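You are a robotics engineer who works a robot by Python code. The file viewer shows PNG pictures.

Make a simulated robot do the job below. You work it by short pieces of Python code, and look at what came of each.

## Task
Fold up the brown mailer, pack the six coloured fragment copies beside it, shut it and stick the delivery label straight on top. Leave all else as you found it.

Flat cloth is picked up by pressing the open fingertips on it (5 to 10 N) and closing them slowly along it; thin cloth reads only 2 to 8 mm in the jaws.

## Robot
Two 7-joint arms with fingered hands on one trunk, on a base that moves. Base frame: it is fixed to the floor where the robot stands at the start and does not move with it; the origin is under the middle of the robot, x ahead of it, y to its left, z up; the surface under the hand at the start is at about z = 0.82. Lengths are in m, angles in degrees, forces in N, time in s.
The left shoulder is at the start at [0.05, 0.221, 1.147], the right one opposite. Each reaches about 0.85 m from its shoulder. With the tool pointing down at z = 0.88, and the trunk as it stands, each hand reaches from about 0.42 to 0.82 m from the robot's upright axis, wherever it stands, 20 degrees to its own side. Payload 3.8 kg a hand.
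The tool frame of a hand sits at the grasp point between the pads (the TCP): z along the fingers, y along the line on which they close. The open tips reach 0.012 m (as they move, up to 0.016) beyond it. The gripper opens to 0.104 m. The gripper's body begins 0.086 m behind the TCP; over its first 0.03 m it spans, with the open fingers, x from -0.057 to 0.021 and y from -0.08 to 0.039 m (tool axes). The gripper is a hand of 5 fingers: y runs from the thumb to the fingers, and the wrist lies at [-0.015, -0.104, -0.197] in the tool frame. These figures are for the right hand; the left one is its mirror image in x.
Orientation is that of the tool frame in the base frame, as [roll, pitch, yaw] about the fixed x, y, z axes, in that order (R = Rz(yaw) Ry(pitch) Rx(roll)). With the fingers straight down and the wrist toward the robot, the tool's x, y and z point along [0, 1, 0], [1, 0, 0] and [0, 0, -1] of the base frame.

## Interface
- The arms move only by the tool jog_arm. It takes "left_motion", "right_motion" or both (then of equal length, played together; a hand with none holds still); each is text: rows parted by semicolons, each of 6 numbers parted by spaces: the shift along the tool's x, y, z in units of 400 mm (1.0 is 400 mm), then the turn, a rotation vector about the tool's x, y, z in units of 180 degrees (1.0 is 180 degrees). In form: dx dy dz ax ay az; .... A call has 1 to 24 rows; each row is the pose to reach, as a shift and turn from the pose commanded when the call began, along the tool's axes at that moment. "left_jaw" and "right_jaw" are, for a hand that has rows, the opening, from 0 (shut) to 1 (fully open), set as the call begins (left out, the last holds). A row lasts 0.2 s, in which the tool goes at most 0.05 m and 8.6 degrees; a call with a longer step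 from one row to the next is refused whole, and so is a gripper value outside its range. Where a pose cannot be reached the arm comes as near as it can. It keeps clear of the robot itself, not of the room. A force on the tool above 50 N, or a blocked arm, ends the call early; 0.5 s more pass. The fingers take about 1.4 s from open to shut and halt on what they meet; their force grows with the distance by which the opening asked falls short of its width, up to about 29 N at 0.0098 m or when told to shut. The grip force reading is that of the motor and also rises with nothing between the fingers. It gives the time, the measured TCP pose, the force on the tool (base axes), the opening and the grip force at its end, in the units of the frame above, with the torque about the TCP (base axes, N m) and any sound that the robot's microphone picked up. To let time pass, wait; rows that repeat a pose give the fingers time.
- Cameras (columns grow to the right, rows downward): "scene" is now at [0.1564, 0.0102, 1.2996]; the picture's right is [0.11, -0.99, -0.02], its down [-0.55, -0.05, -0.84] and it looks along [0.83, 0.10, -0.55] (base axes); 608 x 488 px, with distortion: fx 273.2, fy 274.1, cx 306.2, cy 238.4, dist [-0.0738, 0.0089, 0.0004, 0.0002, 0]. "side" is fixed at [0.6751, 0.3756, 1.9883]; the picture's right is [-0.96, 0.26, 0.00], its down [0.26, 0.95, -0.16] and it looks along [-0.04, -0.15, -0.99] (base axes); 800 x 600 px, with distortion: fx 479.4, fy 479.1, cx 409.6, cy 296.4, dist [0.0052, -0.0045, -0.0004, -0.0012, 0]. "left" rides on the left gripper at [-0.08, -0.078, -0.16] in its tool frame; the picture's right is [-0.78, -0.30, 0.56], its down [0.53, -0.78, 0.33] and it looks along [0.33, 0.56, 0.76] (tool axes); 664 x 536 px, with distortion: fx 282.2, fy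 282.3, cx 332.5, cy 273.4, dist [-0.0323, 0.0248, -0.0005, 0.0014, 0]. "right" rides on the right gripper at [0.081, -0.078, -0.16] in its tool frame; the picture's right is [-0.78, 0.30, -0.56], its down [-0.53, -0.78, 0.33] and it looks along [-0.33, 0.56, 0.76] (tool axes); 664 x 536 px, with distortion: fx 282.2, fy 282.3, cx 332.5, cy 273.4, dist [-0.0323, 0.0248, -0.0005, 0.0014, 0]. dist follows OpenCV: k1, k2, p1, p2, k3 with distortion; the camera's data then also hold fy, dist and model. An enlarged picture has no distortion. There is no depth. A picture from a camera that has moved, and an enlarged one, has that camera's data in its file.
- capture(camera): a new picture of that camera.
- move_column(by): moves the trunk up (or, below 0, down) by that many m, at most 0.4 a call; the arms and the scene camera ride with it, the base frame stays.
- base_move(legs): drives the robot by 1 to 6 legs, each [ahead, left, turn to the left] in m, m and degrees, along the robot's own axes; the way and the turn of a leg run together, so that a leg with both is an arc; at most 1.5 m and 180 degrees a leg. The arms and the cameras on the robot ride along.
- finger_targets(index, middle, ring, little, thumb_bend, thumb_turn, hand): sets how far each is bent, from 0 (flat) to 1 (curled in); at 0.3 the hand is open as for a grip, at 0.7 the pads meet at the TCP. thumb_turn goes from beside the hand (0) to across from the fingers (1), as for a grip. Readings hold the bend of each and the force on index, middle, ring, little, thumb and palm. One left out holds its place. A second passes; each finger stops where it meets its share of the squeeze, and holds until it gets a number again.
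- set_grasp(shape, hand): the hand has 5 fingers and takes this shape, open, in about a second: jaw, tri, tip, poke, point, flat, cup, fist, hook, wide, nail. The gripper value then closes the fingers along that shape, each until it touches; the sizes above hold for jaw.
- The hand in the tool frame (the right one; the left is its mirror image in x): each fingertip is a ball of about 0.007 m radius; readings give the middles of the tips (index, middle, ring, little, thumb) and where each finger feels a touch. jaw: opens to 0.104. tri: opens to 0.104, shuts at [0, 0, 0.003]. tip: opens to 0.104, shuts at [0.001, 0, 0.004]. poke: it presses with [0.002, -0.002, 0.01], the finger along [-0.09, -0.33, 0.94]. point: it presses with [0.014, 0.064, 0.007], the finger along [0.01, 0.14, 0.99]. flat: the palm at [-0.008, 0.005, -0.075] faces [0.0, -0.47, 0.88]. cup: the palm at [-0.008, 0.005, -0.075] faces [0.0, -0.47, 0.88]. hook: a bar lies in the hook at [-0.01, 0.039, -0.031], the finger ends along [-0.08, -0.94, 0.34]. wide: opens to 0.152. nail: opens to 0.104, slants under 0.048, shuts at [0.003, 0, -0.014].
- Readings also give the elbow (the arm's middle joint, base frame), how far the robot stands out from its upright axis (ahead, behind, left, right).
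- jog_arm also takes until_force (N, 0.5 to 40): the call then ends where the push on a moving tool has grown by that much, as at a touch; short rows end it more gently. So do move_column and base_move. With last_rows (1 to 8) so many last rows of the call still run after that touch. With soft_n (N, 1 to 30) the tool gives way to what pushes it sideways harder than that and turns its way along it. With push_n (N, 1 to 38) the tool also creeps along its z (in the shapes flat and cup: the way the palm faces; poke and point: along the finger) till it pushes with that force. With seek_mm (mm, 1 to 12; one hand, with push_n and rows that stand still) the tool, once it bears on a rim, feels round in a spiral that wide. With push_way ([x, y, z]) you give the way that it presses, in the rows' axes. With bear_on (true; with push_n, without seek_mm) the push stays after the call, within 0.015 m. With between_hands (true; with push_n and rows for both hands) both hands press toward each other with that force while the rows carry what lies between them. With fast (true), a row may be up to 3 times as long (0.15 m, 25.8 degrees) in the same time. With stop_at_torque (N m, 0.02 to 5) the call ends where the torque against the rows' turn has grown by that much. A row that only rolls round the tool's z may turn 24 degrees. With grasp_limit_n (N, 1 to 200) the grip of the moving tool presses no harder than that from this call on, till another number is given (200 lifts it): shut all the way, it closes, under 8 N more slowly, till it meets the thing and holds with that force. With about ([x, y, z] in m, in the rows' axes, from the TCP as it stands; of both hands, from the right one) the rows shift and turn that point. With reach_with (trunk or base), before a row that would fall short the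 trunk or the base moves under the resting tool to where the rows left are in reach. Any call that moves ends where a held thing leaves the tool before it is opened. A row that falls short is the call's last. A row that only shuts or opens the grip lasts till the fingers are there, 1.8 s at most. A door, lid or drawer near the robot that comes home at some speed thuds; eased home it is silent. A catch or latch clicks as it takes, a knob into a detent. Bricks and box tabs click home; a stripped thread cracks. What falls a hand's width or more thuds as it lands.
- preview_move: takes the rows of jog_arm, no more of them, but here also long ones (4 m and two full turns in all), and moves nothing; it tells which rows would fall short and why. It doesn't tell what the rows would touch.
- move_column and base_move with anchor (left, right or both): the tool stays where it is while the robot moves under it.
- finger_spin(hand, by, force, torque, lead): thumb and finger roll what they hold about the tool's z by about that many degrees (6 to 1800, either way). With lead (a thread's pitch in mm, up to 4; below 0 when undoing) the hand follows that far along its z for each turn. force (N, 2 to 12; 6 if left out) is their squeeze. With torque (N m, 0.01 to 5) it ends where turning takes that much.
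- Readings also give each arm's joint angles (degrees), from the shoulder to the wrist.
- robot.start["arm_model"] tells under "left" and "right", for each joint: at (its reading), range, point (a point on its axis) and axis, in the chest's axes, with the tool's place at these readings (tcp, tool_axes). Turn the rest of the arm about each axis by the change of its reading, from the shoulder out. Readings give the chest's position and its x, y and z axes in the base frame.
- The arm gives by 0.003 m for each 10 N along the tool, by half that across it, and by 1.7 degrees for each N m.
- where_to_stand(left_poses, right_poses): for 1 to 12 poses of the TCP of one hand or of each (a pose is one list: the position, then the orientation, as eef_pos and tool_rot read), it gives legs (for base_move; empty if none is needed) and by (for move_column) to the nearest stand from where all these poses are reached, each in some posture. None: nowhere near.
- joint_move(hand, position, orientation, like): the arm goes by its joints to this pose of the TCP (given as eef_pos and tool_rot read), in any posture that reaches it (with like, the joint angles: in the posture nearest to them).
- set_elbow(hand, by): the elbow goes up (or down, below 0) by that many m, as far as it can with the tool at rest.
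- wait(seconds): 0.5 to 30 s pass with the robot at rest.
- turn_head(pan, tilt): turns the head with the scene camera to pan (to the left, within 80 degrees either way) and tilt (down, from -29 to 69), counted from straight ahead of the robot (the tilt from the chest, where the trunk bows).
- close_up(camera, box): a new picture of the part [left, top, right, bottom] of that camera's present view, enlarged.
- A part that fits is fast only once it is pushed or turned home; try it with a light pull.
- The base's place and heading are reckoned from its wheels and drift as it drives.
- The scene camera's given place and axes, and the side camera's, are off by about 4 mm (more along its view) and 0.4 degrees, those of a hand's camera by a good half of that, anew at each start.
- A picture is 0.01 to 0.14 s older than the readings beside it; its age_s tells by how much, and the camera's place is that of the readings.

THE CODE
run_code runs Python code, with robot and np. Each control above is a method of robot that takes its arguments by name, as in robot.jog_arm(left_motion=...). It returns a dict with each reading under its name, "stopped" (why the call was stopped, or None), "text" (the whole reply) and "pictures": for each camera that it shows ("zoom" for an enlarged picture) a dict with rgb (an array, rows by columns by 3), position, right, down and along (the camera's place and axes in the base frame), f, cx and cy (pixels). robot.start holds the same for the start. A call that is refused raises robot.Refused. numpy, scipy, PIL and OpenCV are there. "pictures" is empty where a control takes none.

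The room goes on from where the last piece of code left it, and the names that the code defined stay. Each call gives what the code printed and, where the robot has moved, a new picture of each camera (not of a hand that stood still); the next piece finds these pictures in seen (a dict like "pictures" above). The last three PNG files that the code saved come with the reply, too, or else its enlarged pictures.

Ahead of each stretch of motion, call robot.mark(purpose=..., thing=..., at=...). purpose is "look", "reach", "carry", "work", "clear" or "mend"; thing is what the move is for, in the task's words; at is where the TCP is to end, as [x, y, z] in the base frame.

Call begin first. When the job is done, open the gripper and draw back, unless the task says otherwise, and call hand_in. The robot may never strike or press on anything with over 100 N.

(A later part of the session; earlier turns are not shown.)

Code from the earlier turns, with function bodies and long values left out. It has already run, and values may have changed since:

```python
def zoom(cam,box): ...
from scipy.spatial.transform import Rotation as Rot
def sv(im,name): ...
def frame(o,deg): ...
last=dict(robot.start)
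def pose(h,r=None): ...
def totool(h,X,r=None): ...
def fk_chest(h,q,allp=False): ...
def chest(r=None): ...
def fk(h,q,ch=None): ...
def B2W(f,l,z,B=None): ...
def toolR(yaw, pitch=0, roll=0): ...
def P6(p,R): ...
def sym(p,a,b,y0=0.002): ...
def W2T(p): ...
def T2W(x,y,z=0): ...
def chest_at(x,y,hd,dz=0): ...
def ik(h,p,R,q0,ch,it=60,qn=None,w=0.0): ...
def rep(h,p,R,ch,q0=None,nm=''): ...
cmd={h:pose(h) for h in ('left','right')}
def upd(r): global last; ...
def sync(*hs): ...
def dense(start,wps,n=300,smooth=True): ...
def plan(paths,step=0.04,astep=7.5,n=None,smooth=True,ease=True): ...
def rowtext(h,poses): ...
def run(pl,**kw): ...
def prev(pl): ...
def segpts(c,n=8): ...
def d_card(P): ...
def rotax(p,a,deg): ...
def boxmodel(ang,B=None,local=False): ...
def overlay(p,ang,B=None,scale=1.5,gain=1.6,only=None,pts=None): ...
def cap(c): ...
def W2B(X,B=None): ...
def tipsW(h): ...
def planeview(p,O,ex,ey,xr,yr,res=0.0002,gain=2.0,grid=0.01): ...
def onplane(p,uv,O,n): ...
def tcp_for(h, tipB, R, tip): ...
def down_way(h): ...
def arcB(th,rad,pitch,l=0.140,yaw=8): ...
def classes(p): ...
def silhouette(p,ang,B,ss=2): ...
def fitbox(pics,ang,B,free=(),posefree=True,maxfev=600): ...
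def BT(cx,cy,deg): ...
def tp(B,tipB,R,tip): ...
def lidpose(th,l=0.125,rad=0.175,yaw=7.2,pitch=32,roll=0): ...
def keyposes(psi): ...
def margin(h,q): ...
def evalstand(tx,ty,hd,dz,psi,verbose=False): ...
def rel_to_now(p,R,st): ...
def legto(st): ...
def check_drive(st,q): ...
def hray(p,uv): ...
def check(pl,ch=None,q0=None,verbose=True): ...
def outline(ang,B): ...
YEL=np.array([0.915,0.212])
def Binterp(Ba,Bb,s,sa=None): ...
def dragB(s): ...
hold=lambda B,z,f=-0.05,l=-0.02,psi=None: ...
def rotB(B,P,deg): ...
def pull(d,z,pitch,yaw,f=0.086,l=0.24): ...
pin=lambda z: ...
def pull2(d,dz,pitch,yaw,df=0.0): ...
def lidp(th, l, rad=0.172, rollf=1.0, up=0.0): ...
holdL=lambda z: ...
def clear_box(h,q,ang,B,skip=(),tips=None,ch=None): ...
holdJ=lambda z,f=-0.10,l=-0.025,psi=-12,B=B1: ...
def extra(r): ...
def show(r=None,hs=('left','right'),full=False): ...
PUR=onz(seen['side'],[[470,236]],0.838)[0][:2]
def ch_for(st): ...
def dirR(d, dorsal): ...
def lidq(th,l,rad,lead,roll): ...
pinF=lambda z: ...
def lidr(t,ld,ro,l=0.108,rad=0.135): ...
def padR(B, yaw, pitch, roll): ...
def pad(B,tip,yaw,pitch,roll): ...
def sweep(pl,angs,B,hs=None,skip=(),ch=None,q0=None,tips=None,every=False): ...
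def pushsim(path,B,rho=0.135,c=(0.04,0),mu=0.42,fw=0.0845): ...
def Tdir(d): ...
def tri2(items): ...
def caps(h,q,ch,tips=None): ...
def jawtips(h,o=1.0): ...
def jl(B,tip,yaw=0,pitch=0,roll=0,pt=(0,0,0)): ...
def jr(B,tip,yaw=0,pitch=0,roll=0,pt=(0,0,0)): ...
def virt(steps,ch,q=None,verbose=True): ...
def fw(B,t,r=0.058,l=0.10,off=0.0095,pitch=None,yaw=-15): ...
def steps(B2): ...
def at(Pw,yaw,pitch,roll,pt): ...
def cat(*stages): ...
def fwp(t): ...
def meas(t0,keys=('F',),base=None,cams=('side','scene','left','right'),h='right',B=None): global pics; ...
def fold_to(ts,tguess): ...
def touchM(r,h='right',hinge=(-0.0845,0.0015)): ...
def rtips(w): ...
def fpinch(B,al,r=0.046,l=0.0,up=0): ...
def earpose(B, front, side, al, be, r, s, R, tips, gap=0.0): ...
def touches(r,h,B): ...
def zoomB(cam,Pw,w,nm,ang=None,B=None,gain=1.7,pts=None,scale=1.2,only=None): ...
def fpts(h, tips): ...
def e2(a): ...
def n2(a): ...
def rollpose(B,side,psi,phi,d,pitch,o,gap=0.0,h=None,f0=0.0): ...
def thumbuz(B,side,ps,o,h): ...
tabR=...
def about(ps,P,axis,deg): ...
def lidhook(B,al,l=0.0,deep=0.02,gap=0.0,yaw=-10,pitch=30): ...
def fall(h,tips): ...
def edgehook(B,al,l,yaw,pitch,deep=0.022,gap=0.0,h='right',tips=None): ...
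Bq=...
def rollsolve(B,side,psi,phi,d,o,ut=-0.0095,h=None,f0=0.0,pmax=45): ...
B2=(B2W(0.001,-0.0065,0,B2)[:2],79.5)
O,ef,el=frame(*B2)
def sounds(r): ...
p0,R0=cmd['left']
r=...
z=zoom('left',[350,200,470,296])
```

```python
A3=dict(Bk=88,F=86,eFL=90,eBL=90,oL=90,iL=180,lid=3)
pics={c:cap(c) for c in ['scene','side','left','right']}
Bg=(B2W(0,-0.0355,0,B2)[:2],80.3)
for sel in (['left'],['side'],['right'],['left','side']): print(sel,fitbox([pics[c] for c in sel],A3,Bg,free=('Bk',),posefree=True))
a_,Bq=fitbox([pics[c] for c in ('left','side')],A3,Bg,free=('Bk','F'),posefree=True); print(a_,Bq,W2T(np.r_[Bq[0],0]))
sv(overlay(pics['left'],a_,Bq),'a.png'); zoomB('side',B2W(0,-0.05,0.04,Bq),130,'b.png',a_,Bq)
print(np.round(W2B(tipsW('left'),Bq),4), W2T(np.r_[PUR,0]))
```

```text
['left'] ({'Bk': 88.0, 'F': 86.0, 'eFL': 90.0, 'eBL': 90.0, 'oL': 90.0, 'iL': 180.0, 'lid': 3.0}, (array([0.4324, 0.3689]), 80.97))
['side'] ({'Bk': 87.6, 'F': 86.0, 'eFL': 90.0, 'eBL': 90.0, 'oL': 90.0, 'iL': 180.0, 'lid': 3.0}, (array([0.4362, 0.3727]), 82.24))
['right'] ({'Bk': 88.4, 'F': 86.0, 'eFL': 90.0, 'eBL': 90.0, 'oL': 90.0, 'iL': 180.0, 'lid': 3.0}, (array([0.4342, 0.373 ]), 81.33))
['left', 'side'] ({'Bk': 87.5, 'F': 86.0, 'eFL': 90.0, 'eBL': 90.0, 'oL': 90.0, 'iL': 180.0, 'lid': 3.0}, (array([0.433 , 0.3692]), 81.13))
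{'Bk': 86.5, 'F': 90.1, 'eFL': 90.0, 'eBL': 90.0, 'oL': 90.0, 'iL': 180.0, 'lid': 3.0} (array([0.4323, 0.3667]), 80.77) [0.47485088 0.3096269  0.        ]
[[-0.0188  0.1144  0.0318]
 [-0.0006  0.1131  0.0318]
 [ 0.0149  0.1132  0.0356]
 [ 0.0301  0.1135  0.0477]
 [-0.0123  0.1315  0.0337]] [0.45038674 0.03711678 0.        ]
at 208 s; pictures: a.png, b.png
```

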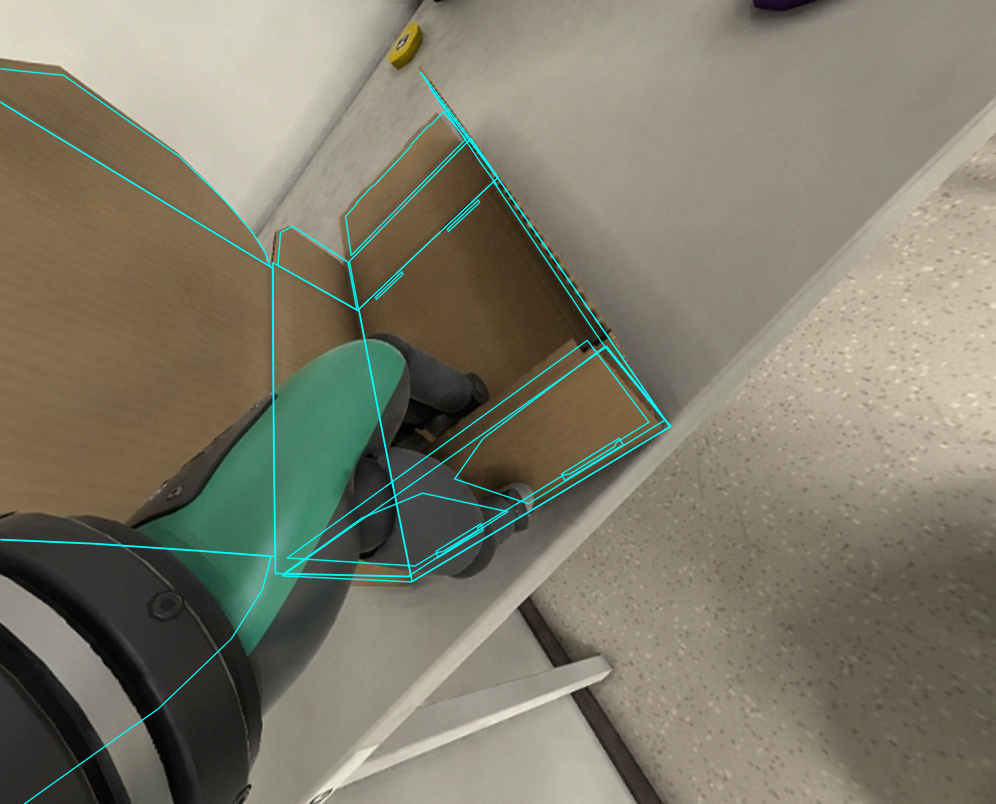

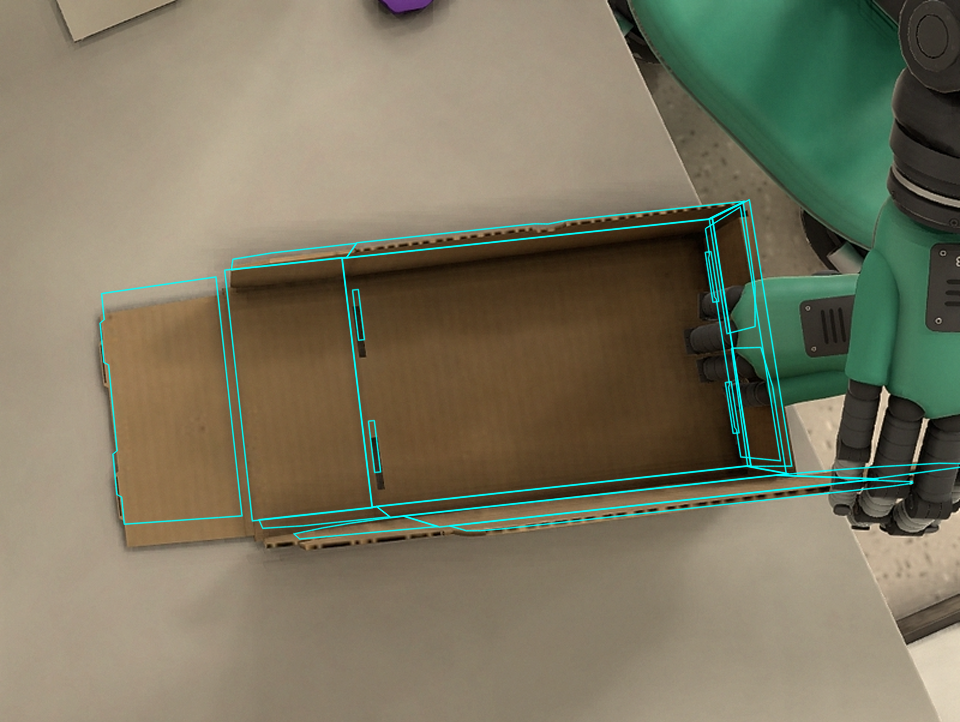

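```python
B3=(np.array([0.4345,0.371]),81.6); A3=dict(Bk=85,F=85,eFL=90,eBL=90,oL=90,iL=180); sync()
def BTd(x,y,d): return BT(x,y,d+7.2)
def carry(ps,Bfrom,Bto):
    Q=Rot.from_euler('z',Bto[1]-Bfrom[1],degrees=True).as_matrix(); return (np.r_[Bto[0],0]+Q@(ps[0]-np.r_[Bfrom[0],0]),Q@ps[1])
def foot(B,ang):
    M=boxmodel(ang,B); out={}
    for nm,c_,rad in (('purple',np.r_[PUR,0.83],0.032),('yellow',np.r_[YEL,0.83],0.032)):
        d=9
        for k,v in M.items():
            vv=np.vstack([v,v[:1]]); P=np.vstack([vv[i]+np.linspace(0,1,15)[:,None]*(vv[i+1]-vv[i]) for i in range(len(v))]); P=P[P[:,2]<0.85]
            if len(P): d=min(d,np.linalg.norm(P[:,:2]-c_[:2],axis=1).min()-rad)
        out[nm]=round(d,3)
    out['card']=round(float(min(d_card(v).min() for v in M.values())),3); return out
def fpinchL(B,al=87,r=0.046,l=0.0,up=0): return fpinch(B,al,r,l,up)
Bm=BTd(0.425,0.405,30); B4=BTd(0.44,0.37,-35)
turn1=[BTd(0.46,0.365,60),BTd(0.44,0.395,45),Bm]; turn2=[BTd(0.425,0.415,10),BTd(0.43,0.41,-8),BTd(0.436,0.39,-23),B4]
for B in turn1+turn2: print(round(B[1]-7.2),foot(B,A3))
RC=jawtips('right',0.03)
def earR(B,front,al,be,r,s=0.058,pitch=42,yaw=0,gap=0): return earpose(B,front,-1,al,be,r,s,toolR(B[1]+90+yaw,pitch,0),RC,gap)
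g=cmd['left']; gm=carry(g,B3,Bm); fp=fpinchL(Bm)
st=[('turn1',{'left':[carry(g,B3,B) for B in turn1],'right':[(cmd['right'][0]+[0,0,0.04],cmd['right'][1]),at(np.r_[T2W(0.25,0.10)[:2],1.08],62,25,0,(0,0,0)),at(np.r_[T2W(0.2,0.02)[:2],0.97],62,38,0,(0,0,0))]}),
    ('regrip',{'left':[(gm[0]+[0,0,0.065],gm[1]),fpinchL(Bm,up=0.06),fp]}),
    ('turn2',{'left':[carry(fp,Bm,B) for B in turn2]}),
    ('earF',{'right':[earR(B4,True,87,0,0.04,gap=0.02)]+[earR(B4,True,87,b,0.03) for b in (30,60,90,120,150,168)]}),
    ('earB',{'right':[earR(B4,True,87,100,0.03),jr(B4,(0.04,-0.24,0.04),90,48),earR(B4,False,85,0,0.04,pitch=52,gap=0.02)]+[earR(B4,False,85,b,0.03) for b in (30,60,90,120,150,168)]}),
    ('under',{'right':[jr(B4,(0.0,-0.27,0.04),90,52),rollpose(B4,-1,-1,0,0.058,62,0.7,gap=0.008)]}),
    ('roll',{'right':[rollpose(B4,-1,ps,ph,d,pt,0.7) for ps,ph,d,pt in tabR[1::2]]+[rollpose(B4,-1,90,153,0.053,1,0.35)]})]
virt(st,chest());
```

```text
60 {'purple': np.float64(0.172), 'yellow': np.float64(0.217), 'card': 0.207}
45 {'purple': np.float64(0.134), 'yellow': np.float64(0.241), 'card': 0.169}
30 {'purple': np.float64(0.059), 'yellow': np.float64(0.277), 'card': 0.127}
10 {'purple': np.float64(0.047), 'yellow': np.float64(0.352), 'card': 0.141}
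-8 {'purple': np.float64(0.038), 'yellow': np.float64(0.426), 'card': 0.127}
-23 {'purple': np.float64(0.045), 'yellow': np.float64(0.457), 'card': 0.147}
-35 {'purple': np.float64(0.088), 'yellow': np.float64(0.446), 'card': 0.19}
turn1: 14 rows {'ik_left': (-0.0, 13, 0.0), 'lim_left': (36.472, 13), 'ik_right': (-0.043, 10, 5.6), 'lim_right': (0.0, 8), 'wall': (0.08, 13, 'left', 'j6'), 'backwall': (0.564, 0, 'right', 'f3'), 'card': (0.276, 11, 'right', 'f3'), 'table': (0.082, 13, 'left', 'thenar'), 'hands': (0.086, 0, 'fore', 'thumb')} {'left': [66, 26, -55, 38, 95, -76, -82], 'right': [48, 111, -99, 144, 71, 29, -14]}
regrip: 17 rows {'ik_left': (-0.0, 16, 0.0), 'lim_left': (28.38, 14), 'wall': (0.079, 1, 'left', 'j6'), 'backwall': (0.602, 1, 'left', 'f3'), 'card': (0.29, 16, 'right', 'f3'), 'table': (0.097, 16, 'left', 'thenar'), 'hands': (0.167, 16, 'cam', 'f0')} {'left': [55, 27, -68, 94, 18, -80, 71]}
turn2: 10 rows {'ik_left': (-0.0, 9, 0.0), 'lim_left': (38.413, 0), 'wall': (0.12, 5, 'left', 'elbow'), 'backwall': (0.586, 9, 'left', 'f2'), 'card': (0.29, 9, 'right', 'f3'), 'table': (0.097, 9, 'left', 'thenar'), 'hands': (0.173, 0, 'cam', 'f0')} {'left': [64, 37, -69, 74, 85, -48, -29]}
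earF: 15 rows {'ik_right': (-0.018, 0, 2.4), 'lim_right': (0.0, 0), 'wall': (0.138, 0, 'left', 'elbow'), 'backwall': (0.586, 0, 'left', 'f2'), 'card': (0.245, 12, 'right', 'j6'), 'table': (0.034, 13, 'right', 'thenar'), 'hands': (0.011, 14, 'f0', 'f0')} {'right': [49, 32, -84, 91, 133, 28, -75]}
earB: 14 rows {'ik_right': (-0.0, 13, 0.0), 'lim_right': (32.843, 0), 'wall': (0.138, 0, 'left', 'elbow'), 'backwall': (0.527, 7, 'right', 'f3'), 'card': (0.121, 7, 'right', 'palm2'), 'table': (0.015, 13, 'right', 'thenar'), 'hands': (0.028, 0, 'f0', 'f0')} {'right': [41, 32, -67, 80, 113, 10, -62]}
under: 10 rows {'ik_right': (-0.0, 9, 0.0), 'lim_right': (30.734, 5), 'wall': (0.138, 0, 'left', 'elbow'), 'backwall': (0.544, 0, 'right', 'f3'), 'card': (0.185, 0, 'right', 'j6'), 'table': (0.018, 0, 'right', 'thenar'), 'hands': (0.069, 0, 'f0', 'f0')} {'right': [15, 45, -75, 79, 53, 59, -13]}
roll: 16 rows {'ik_right': (-0.016, 15, 9.2), 'lim_right': (0.0, 10), 'wall': (0.138, 0, 'left', 'elbow'), 'backwall': (0.558, 15, 'right', 'f3'), 'card': (0.222, 15, 'right', 'j6'), 'table': (0.064, 0, 'right', 'palm2'), 'hands': (0.043, 12, 'f0', 'f0')} {'right': [109, 15, -147, 85, 164, 1, -35]}
at 208 s; pictures: none, as the robot has not moved
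```

```python
sync('right'); sync('left')
g=(cmd['left'][0]+[0,0,0.0005],cmd['left'][1]); c_=cmd['right']
pl=cat(({'right':[(c_[0]+[0,0,0.04]+0.008*ef,c_[1])]},dict(n=2)),
       ({'right':[at(np.r_[T2W(0.31,0.27)[:2],1.16],66,20,0,(0,0,0))]},dict(n=3,ease=False)),
       ({'left':[carry(g,B3,B) for B in turn1],'right':[at(np.r_[T2W(0.30,0.10)[:2],1.06],62,30,0,(0,0,0)),at(np.r_[T2W(0.29,0.03)[:2],0.99],60,36,0,(0,0,0))]},dict(n=12)))
q=check(pl); sweep({'right':pl['right'][:7]},dict(A3,Bk=86),B3,every=True); pv=prev(pl); print(pv[:150])
if pv.startswith('every row'):
    robot.mark(purpose='carry',thing='brown mailer',at=list(map(float,pl['left'][-1][0])))
    r=run(pl); show(r); print(sounds(r))
    pics={c:cap(c) for c in ['scene','side','left','right']}
    a_,Bq=fitbox([pics[c] for c in ('left','side','right')],A3,Bm,free=('Bk',),posefree=True); print(a_,Bq,W2T(np.r_[Bq[0],0]))
    zoomB('side',B2W(0,-0.05,0.04,Bq),130,'b.png',a_,Bq)
```

```text
17 rows {'ik_left': (-0.0, 16, 0.0), 'lim_left': (36.586, 16), 'ik_right': (-0.0, 16, 0.0), 'lim_right': (0.312, 13), 'wall': (0.08, 16, 'left', 'j6'), 'backwall': (0.561, 1, 'right', 'f3'), 'card': (0.238, 16, 'right', 'f3'), 'table': (0.082, 15, 'left', 'thenar'), 'hands': (0.081, 0, 'fore', 'thumb')} {'left': [66, 26, -55, 39, 95, -76, -82], 'right': [103, 111, -128, 140, 14, -2, 51]}
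right [(0, -0.004, 'f1', 'tuck'), (1, 0.016, 'f1', 'tuck'), (2, 0.047, 'f1', 'tuck'), (3, 0.093, 'f0', 'tuck'), (4, 0.14, 'f0', 'tuck'), (5, 0.15, 'f0', 'tuck'), (6, 0.171, 'f0', 'tuck')]
every row is in reach
left fingertips at the last pose, as now bent (base frame): [[0.282, 0.534, 0.844], [0.297, 0.545, 0.844], [0.311, 0.554, 0.848]
t 212.0 stopped: None {}
  left [0.2806, 0.5461, 0.8549] [179.8, 0.3, 34.8] F [-2.0, -3.9, 10.8] w 0.0119 ff [16.3, 6.5, 1.0, 0.1, 22.5, 0.0] q [66, 25, -54, 38, 94, -76, -82] elbT [0.003, 0.513, 1.103]
  right [0.2845, 0.0657, 0.9884] [143.5, -0.1, 150.2] F [-0.1, 0.3, 0.9] w 0.1045 ff [0.1, 0.0, 0.0, 0.0, 0.2, 0.0] q [104, 111, -129, 140, 9, -1, 55] elbT [-0.02, -0.378, 1.186]
["left joints allow a turn about the tool's z of: [0.0, -180.0]", "right joints allow a turn about the tool's z of: [10.0, -230.0]"]
{'Bk': 89.0, 'F': 85.0, 'eFL': 90.0, 'eBL': 90.0, 'oL': 90.0, 'iL': 180.0} (array([0.379 , 0.4623]), 43.1) [0.43395303 0.41115333 0.        ]
at 212 s; pictures: scene, right, left, side, b.png
```

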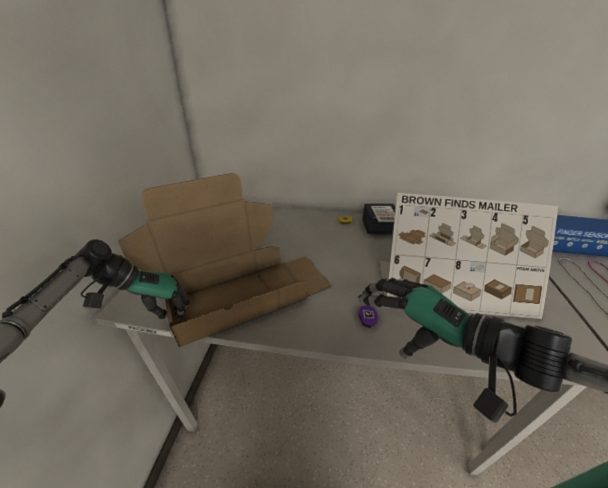

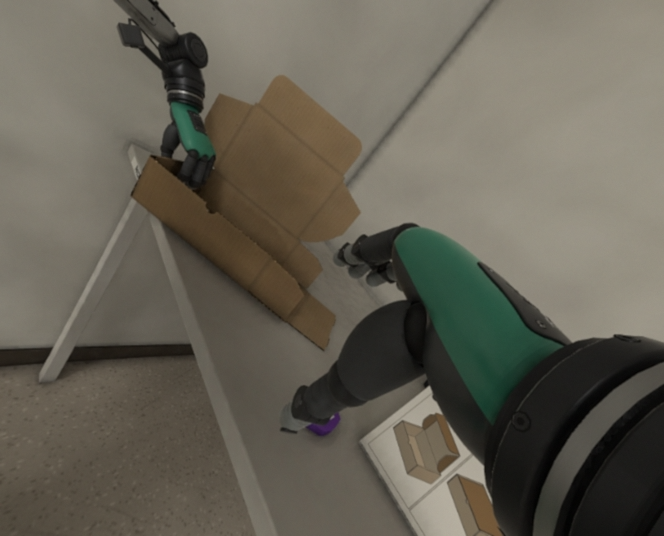

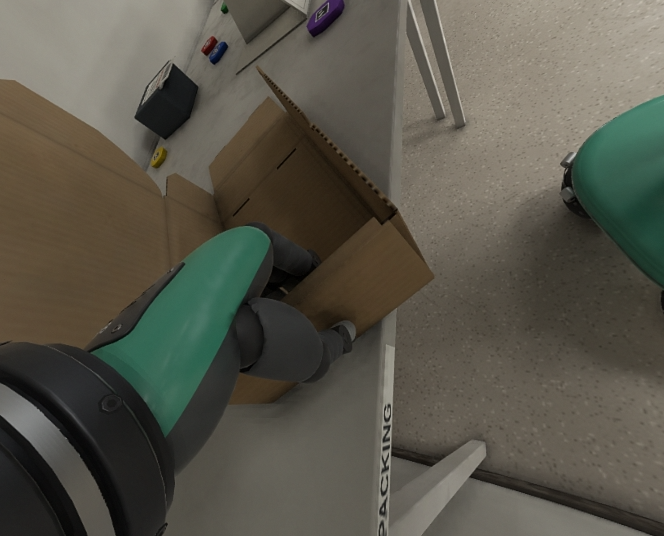

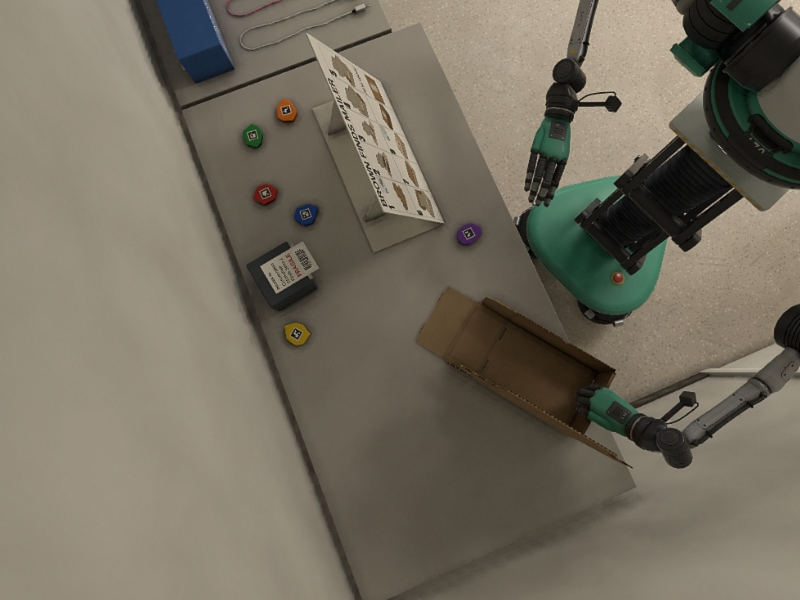

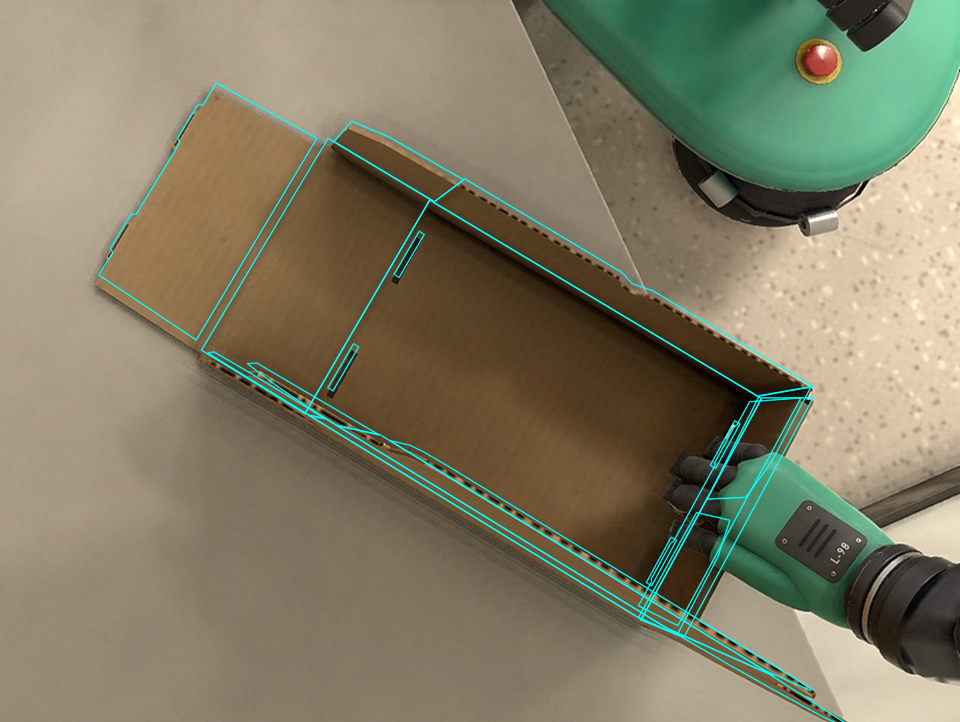

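```python
Bm=(np.array([0.379,0.4635]),43.3); sync('left')
robot.mark(purpose='clear',thing='brown mailer',at=list(map(float,cmd['left'][0]+[0,0,0.005])))
r=run({'left':[(cmd['left'][0]+[0,0,0.004],cmd['left'][1])]*2},left_jaw=0.4); show(r,('left',)); print(sounds(r)); sync('left')
zoomB('side',B2W(0,0.11,0.04,Bm),55,'a.png',None,Bm,gain=2.4)
zoomB('right',B2W(0,0.11,0.04,Bm),55,'b.png',None,Bm,gain=2.4)
z=zoom('left',[320,170,460,285]); sv(overlay(z,None,gain=2.6,scale=1.3),'c.png')
```

```text
t 212.9 stopped: None {'heard': 'click, click'}
  left [0.2794, 0.5505, 0.8522] [-179.7, 0.3, 34.9] F [-0.8, -0.8, 0.6] w 0.0204 ff [0.0, 0.0, 0.0, 0.1, 0.0, 0.1] q [66, 26, -54, 39, 94, -76, -82] elbT [0.005, 0.513, 1.104]
  >> ['heard: click, click']
["left joints allow a turn about the tool's z of: [10.0, -180.0]", 'heard: click, click']
at 213 s; pictures: scene, left, side, a.png, b.png, c.png
```

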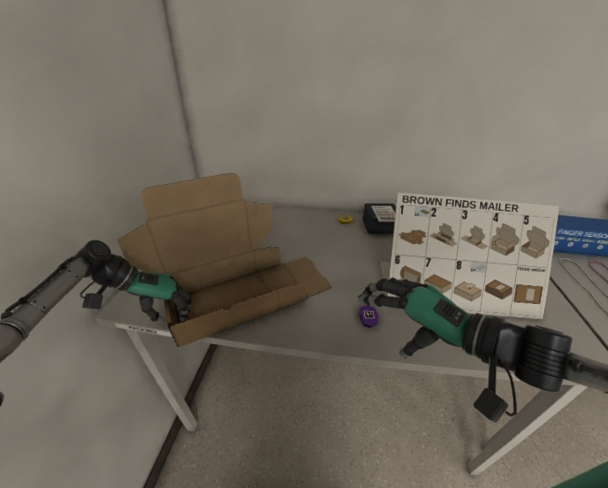

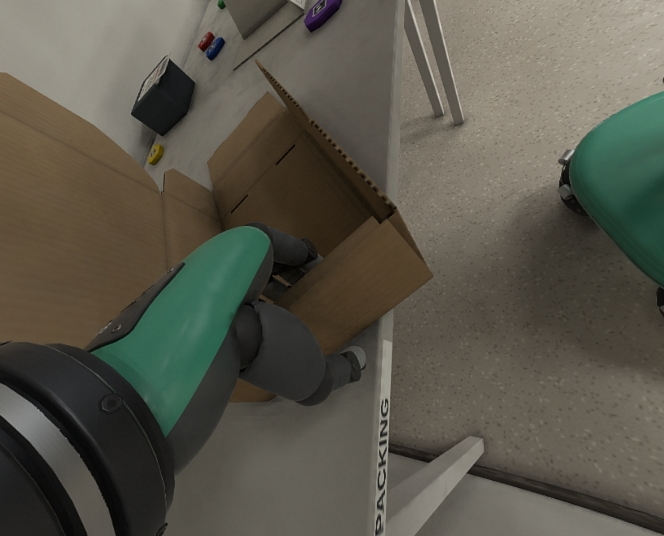

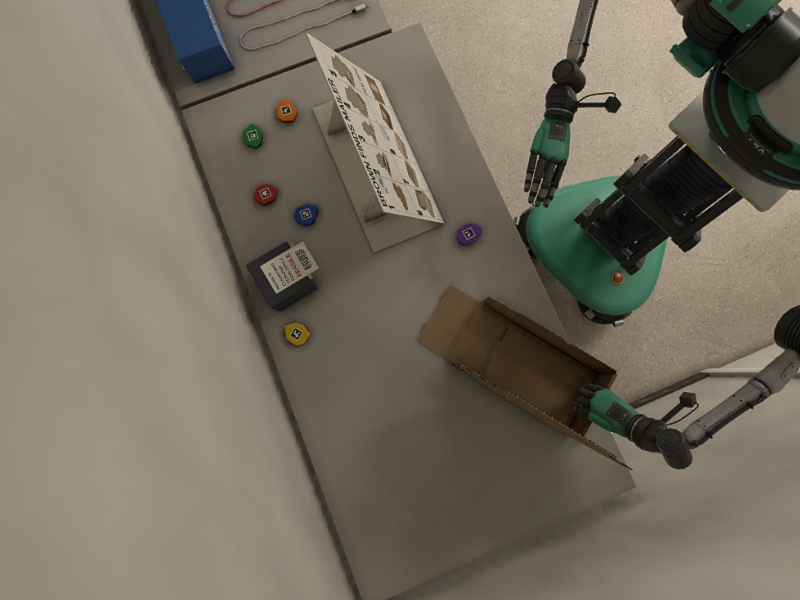

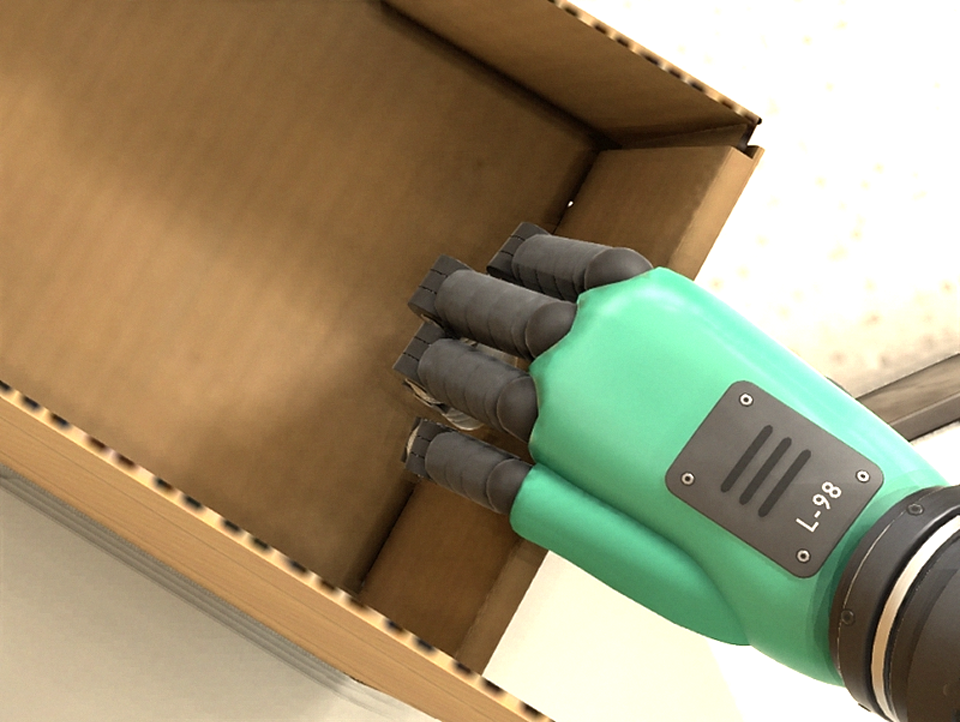

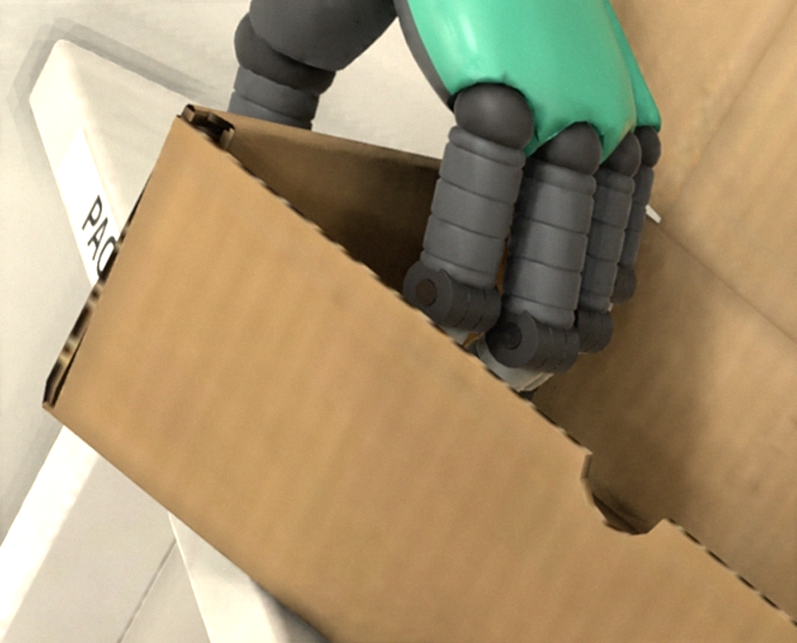

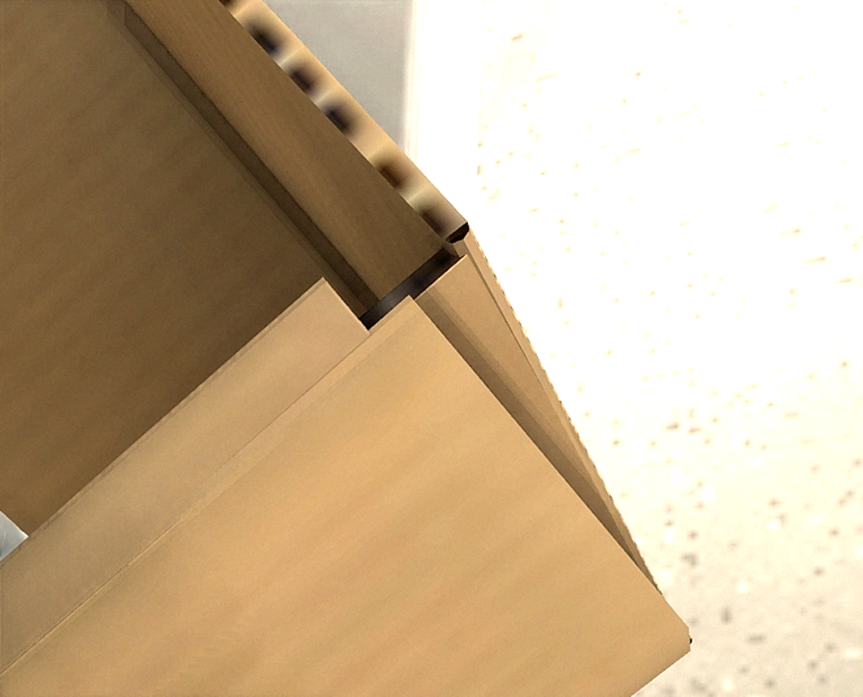

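```python
pics={c:cap(c) for c in ['scene','side','left','right']}
A3=dict(Bk=88,F=86,eFL=90,eBL=90,oL=90,iL=180)
for sel in (['left'],['side'],['right']): print(sel,fitbox([pics[c] for c in sel],A3,Bm,free=(),posefree=True))
_,Bm=fitbox([pics[c] for c in ('left','side','right')],A3,Bm,free=(),posefree=True); print(Bm)
last['left_fingertips']=jawtips('left',0.4).tolist()
g=cmd['left']; fp=fpinch(Bm,88,0.046,0.014); fp=(fp[0]-0.0015*frame(*Bm)[1],fp[1])
pl=plan({'left':[(g[0]+[0,0,0.035],g[1]),jl(Bm,(-0.012,0.11,0.105),12,0),jl(Bm,(-0.075,0.03,0.11),80,2),(fp[0]+[0,0,0.045],fp[1]),fp]},step=0.04,astep=8.2)
q=check(pl); sweep(pl,A3,Bm,every=True); pv=prev(pl); print(pv[:100])
```

```text
['left'] ({'Bk': 88.0, 'F': 86.0, 'eFL': 90.0, 'eBL': 90.0, 'oL': 90.0, 'iL': 180.0}, (array([0.3761, 0.4625]), 42.45))
['side'] ({'Bk': 88.0, 'F': 86.0, 'eFL': 90.0, 'eBL': 90.0, 'oL': 90.0, 'iL': 180.0}, (array([0.3789, 0.4655]), 43.51))
['right'] ({'Bk': 88.0, 'F': 86.0, 'eFL': 90.0, 'eBL': 90.0, 'oL': 90.0, 'iL': 180.0}, (array([0.3821, 0.4653]), 41.87))
(array([0.3776, 0.4626]), 42.64)
15 rows {'ik_left': (-0.0, 14, 0.0), 'lim_left': (29.065, 12), 'wall': (0.079, 0, 'left', 'j6'), 'backwall': (0.587, 3, 'left', 'f3'), 'card': (0.235, 0, 'right', 'f3'), 'table': (0.097, 14, 'left', 'thenar'), 'hands': (0.141, 14, 'cam', 'f0')} {'left': [56, 26, -68, 92, 19, -83, 75]}
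left [(0, 0.011, 'f0', 'iL'), (1, 0.014, 'f0', 'iL'), (2, 0.015, 'thumb', 'oL'), (3, 0.014, 'thumb', 'oL'), (4, 0.013, 'thumb', 'oL'), (5, 0.015, 'thumb', 'iL'), (6, 0.02, 'thumb', 'iL'), (7, 0.028, 'thumb', 'iL'), (8, 0.023, 'thumb', 'F'), (9, 0.018, 'thumb', 'F'), (10, 0.017, 'thumb', 'F'), (11, 0.019, 'thumb', 'F'), (12, 0.021, 'thumb', 'F'), (13, 0.019, 'thumb', 'F'), (14, 0.02, 'thumb', 'F')]
every row is in reach
left fingertips at the last pose, as now bent (base frame): [[0.332, 0.43, 0.8
at 213 s; pictures: scene, side
```

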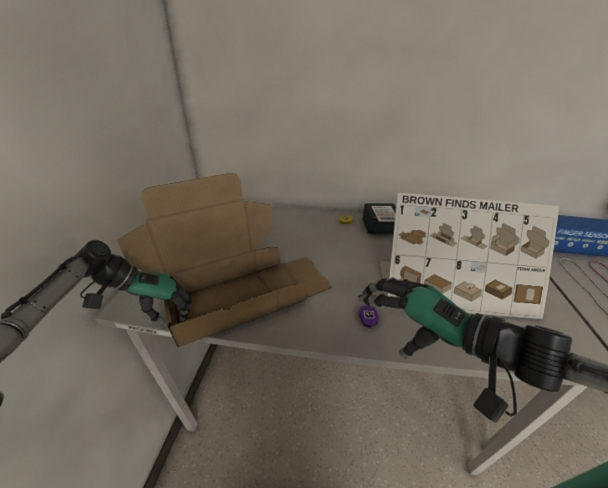

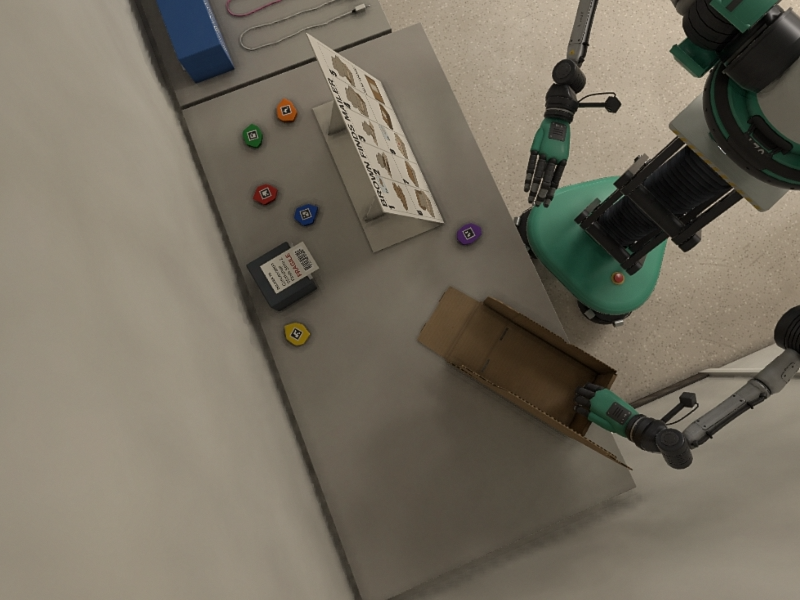

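```python
robot.mark(purpose='reach',thing='brown mailer',at=list(map(float,fp[0])))
r=run(pl); show(r,('left',))
if not r['stopped']:
    r=run({'left':[cmd['left']]},left_jaw=0); show(r,('left',)); touches(r,'left',Bm)
    B4=BTd(0.44,0.37,-35); turn2=[BTd(0.43,0.415,12),BTd(0.43,0.41,-8),BTd(0.436,0.39,-23),BTd(0.44,0.37,-36)]
    g=cmd['left']; pl=plan({'left':[carry(g,Bm,B) for B in turn2]},astep=5.5)
    q=check(pl); pv=prev(pl); print(pv[:100])
    if pv.startswith('every row') and last['left_finger forces'][4]>10:
        robot.mark(purpose='carry',thing='brown mailer',at=list(map(float,pl['left'][-1][0])))
        r=run(pl); show(r); print(sounds(r))
        pics={c:cap(c) for c in ['scene','side','left','right']}
        for sel in (['left'],['side'],['right']): print(sel,fitbox([pics[c] for c in sel],A3,B4,free=(),posefree=True))
        a_,Bq=fitbox([pics[c] for c in ('left','side','right')],A3,B4,free=('Bk',),posefree=True); print(a_,Bq,W2T(np.r_[Bq[0],0]))
        zoomB('side',B2W(0,-0.05,0.04,Bq),130,'b.png',a_,Bq)
```

```text
t 216.5 stopped: None {}
  left [0.3043, 0.4124, 0.8681] [178.6, 0.1, 132.6] F [-0.4, -0.3, -0.1] w 0.0429 ff [0.0, 0.1, 0.0, 0.0, 0.0, 0.0] q [55, 25, -66, 91, 18, -83, 73] elbT [-0.022, 0.5, 1.057]
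t 219.3 stopped: None {}
  left [0.3045, 0.4121, 0.8681] [178.5, 0.2, 132.4] F [0.0, -0.1, -0.4] w 0.0004 ff [14.4, 6.9, 3.3, 0.0, 24.6, 0.0] q [55, 25, -66, 91, 18, -82, 73] elbT [-0.02, 0.501, 1.056]
  touch left 0 [-0.0868  0.0074  0.0453] 14.4
  touch left 1 [-0.0874  0.0225  0.0435] 6.9
  touch left 2 [-0.0882  0.0392  0.0482] 3.3
  touch left 4 [-0.0899  0.012   0.0453] 24.6
14 rows {'ik_left': (-0.0, 13, 0.0), 'lim_left': (34.215, 0), 'wall': (0.12, 8, 'left', 'elbow'), 'backwall': (0.582, 13, 'left', 'f2'), 'card': (0.235, 0, 'right', 'f3'), 'table': (0.097, 13, 'left', 'thenar'), 'hands': (0.147, 0, 'cam', 'f0')} {'left': [63, 34, -66, 69, 85, -52, -34]}
every row is in reach
left fingertips at the last pose, as now bent (base frame): [[0.325, 0.469, 0.
t 222.6 stopped: None {}
  left [0.3222, 0.4747, 0.8701] [177.7, 0.5, 61.4] F [1.3, 0.2, 0.0] w 0.0 ff [18.1, 5.5, 1.3, 0.1, 24.5, 0.1] q [62, 33, -64, 68, 84, -53, -34] elbT [-0.03, 0.541, 1.095]
  right [0.2857, 0.0666, 0.9874] [143.7, 0.0, 150.0] F [0.0, -0.4, 0.9] w 0.1045 ff [0.1, 0.0, 0.0, 0.1, 0.0, 0.1] q [104, 111, -129, 140, 9, -1, 55] elbT [-0.023, -0.375, 1.186]
["left joints allow a turn about the tool's z of: [40.0, -150.0]"]
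['left'] ({'Bk': 88.0, 'F': 86.0, 'eFL': 90.0, 'eBL': 90.0, 'oL': 90.0, 'iL': 180.0}, (array([0.3997, 0.4381]), -13.24))
['side'] ({'Bk': 88.0, 'F': 86.0, 'eFL': 90.0, 'eBL': 90.0, 'oL': 90.0, 'iL': 180.0}, (array([0.4023, 0.4446]), -12.64))
['right'] ({'Bk': 88.0, 'F': 86.0, 'eFL': 90.0, 'eBL': 90.0, 'oL': 90.0, 'iL': 180.0}, (array([0.4048, 0.4411]), -13.36))
{'Bk': 87.4, 'F': 86.0, 'eFL': 90.0, 'eBL': 90.0, 'oL': 90.0, 'iL': 180.0} (array([0.4008, 0.4378]), -13.02) [0.45251046 0.38411426 0.        ]
at 223 s; pictures: scene, left, side, b.png
```

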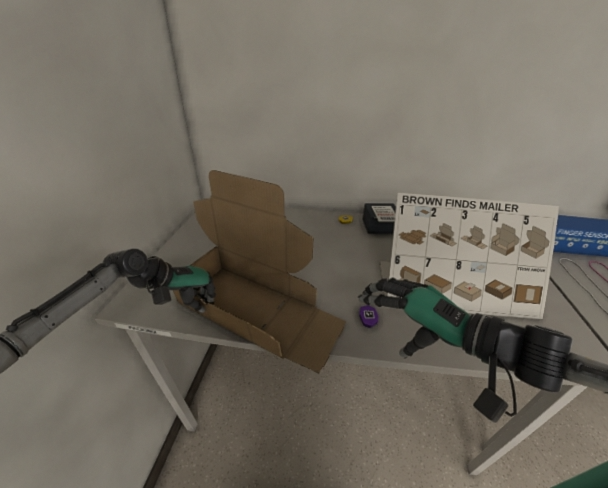

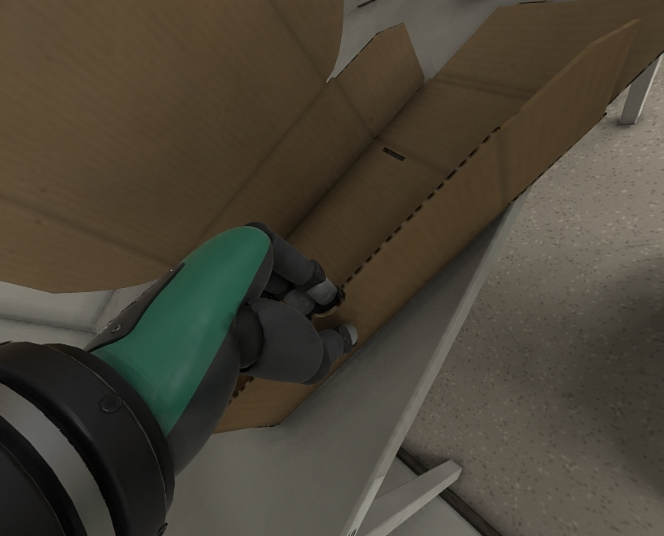

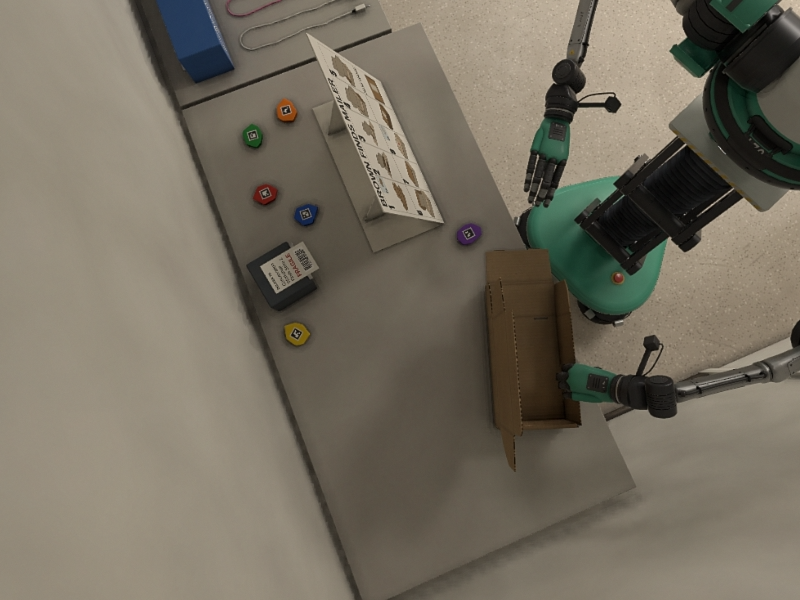

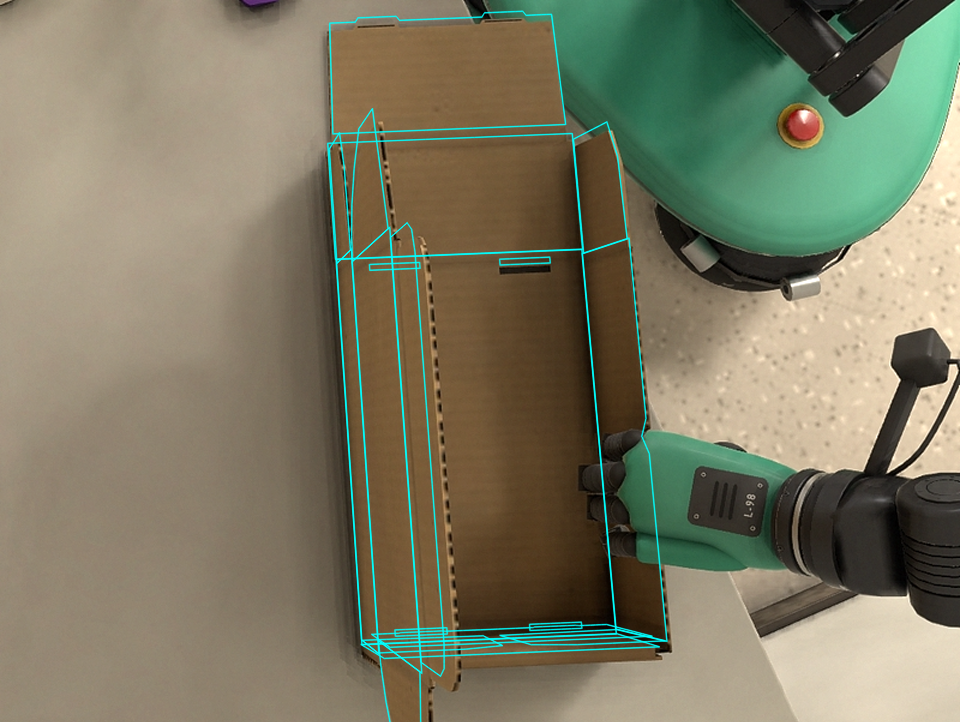

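```python
print(tabR)
print(Bq,A3,B4)
ps=cap('side'); sv(ps['rgb'],'a.png')
pc=cap('scene'); sv(pc['rgb'],'b.png')
```

```text
[(0, 0, 0.058, 62), (10, 8, 0.058, 62), (20, 14, 0.058, 62), (32, 18, 0.058, 62), (45, 18, 0.058, 61), (58, 18, 0.058, 60), (70, 18, 0.058, 58), (81, 18, 0.058, 56), (89, 20, 0.058, 54), (90, 36, 0.058, 50), (90, 52, 0.058, 45), (90, 66, 0.058, 40), (90, 80, 0.057, 34), (90, 95, 0.056, 27)]
(array([0.4008, 0.4378]), -13.02) {'Bk': 88, 'F': 86, 'eFL': 90, 'eBL': 90, 'oL': 90, 'iL': 180} (array([0.39015717, 0.42222906]), -27.8)
at 223 s; pictures: a.png, b.png
```

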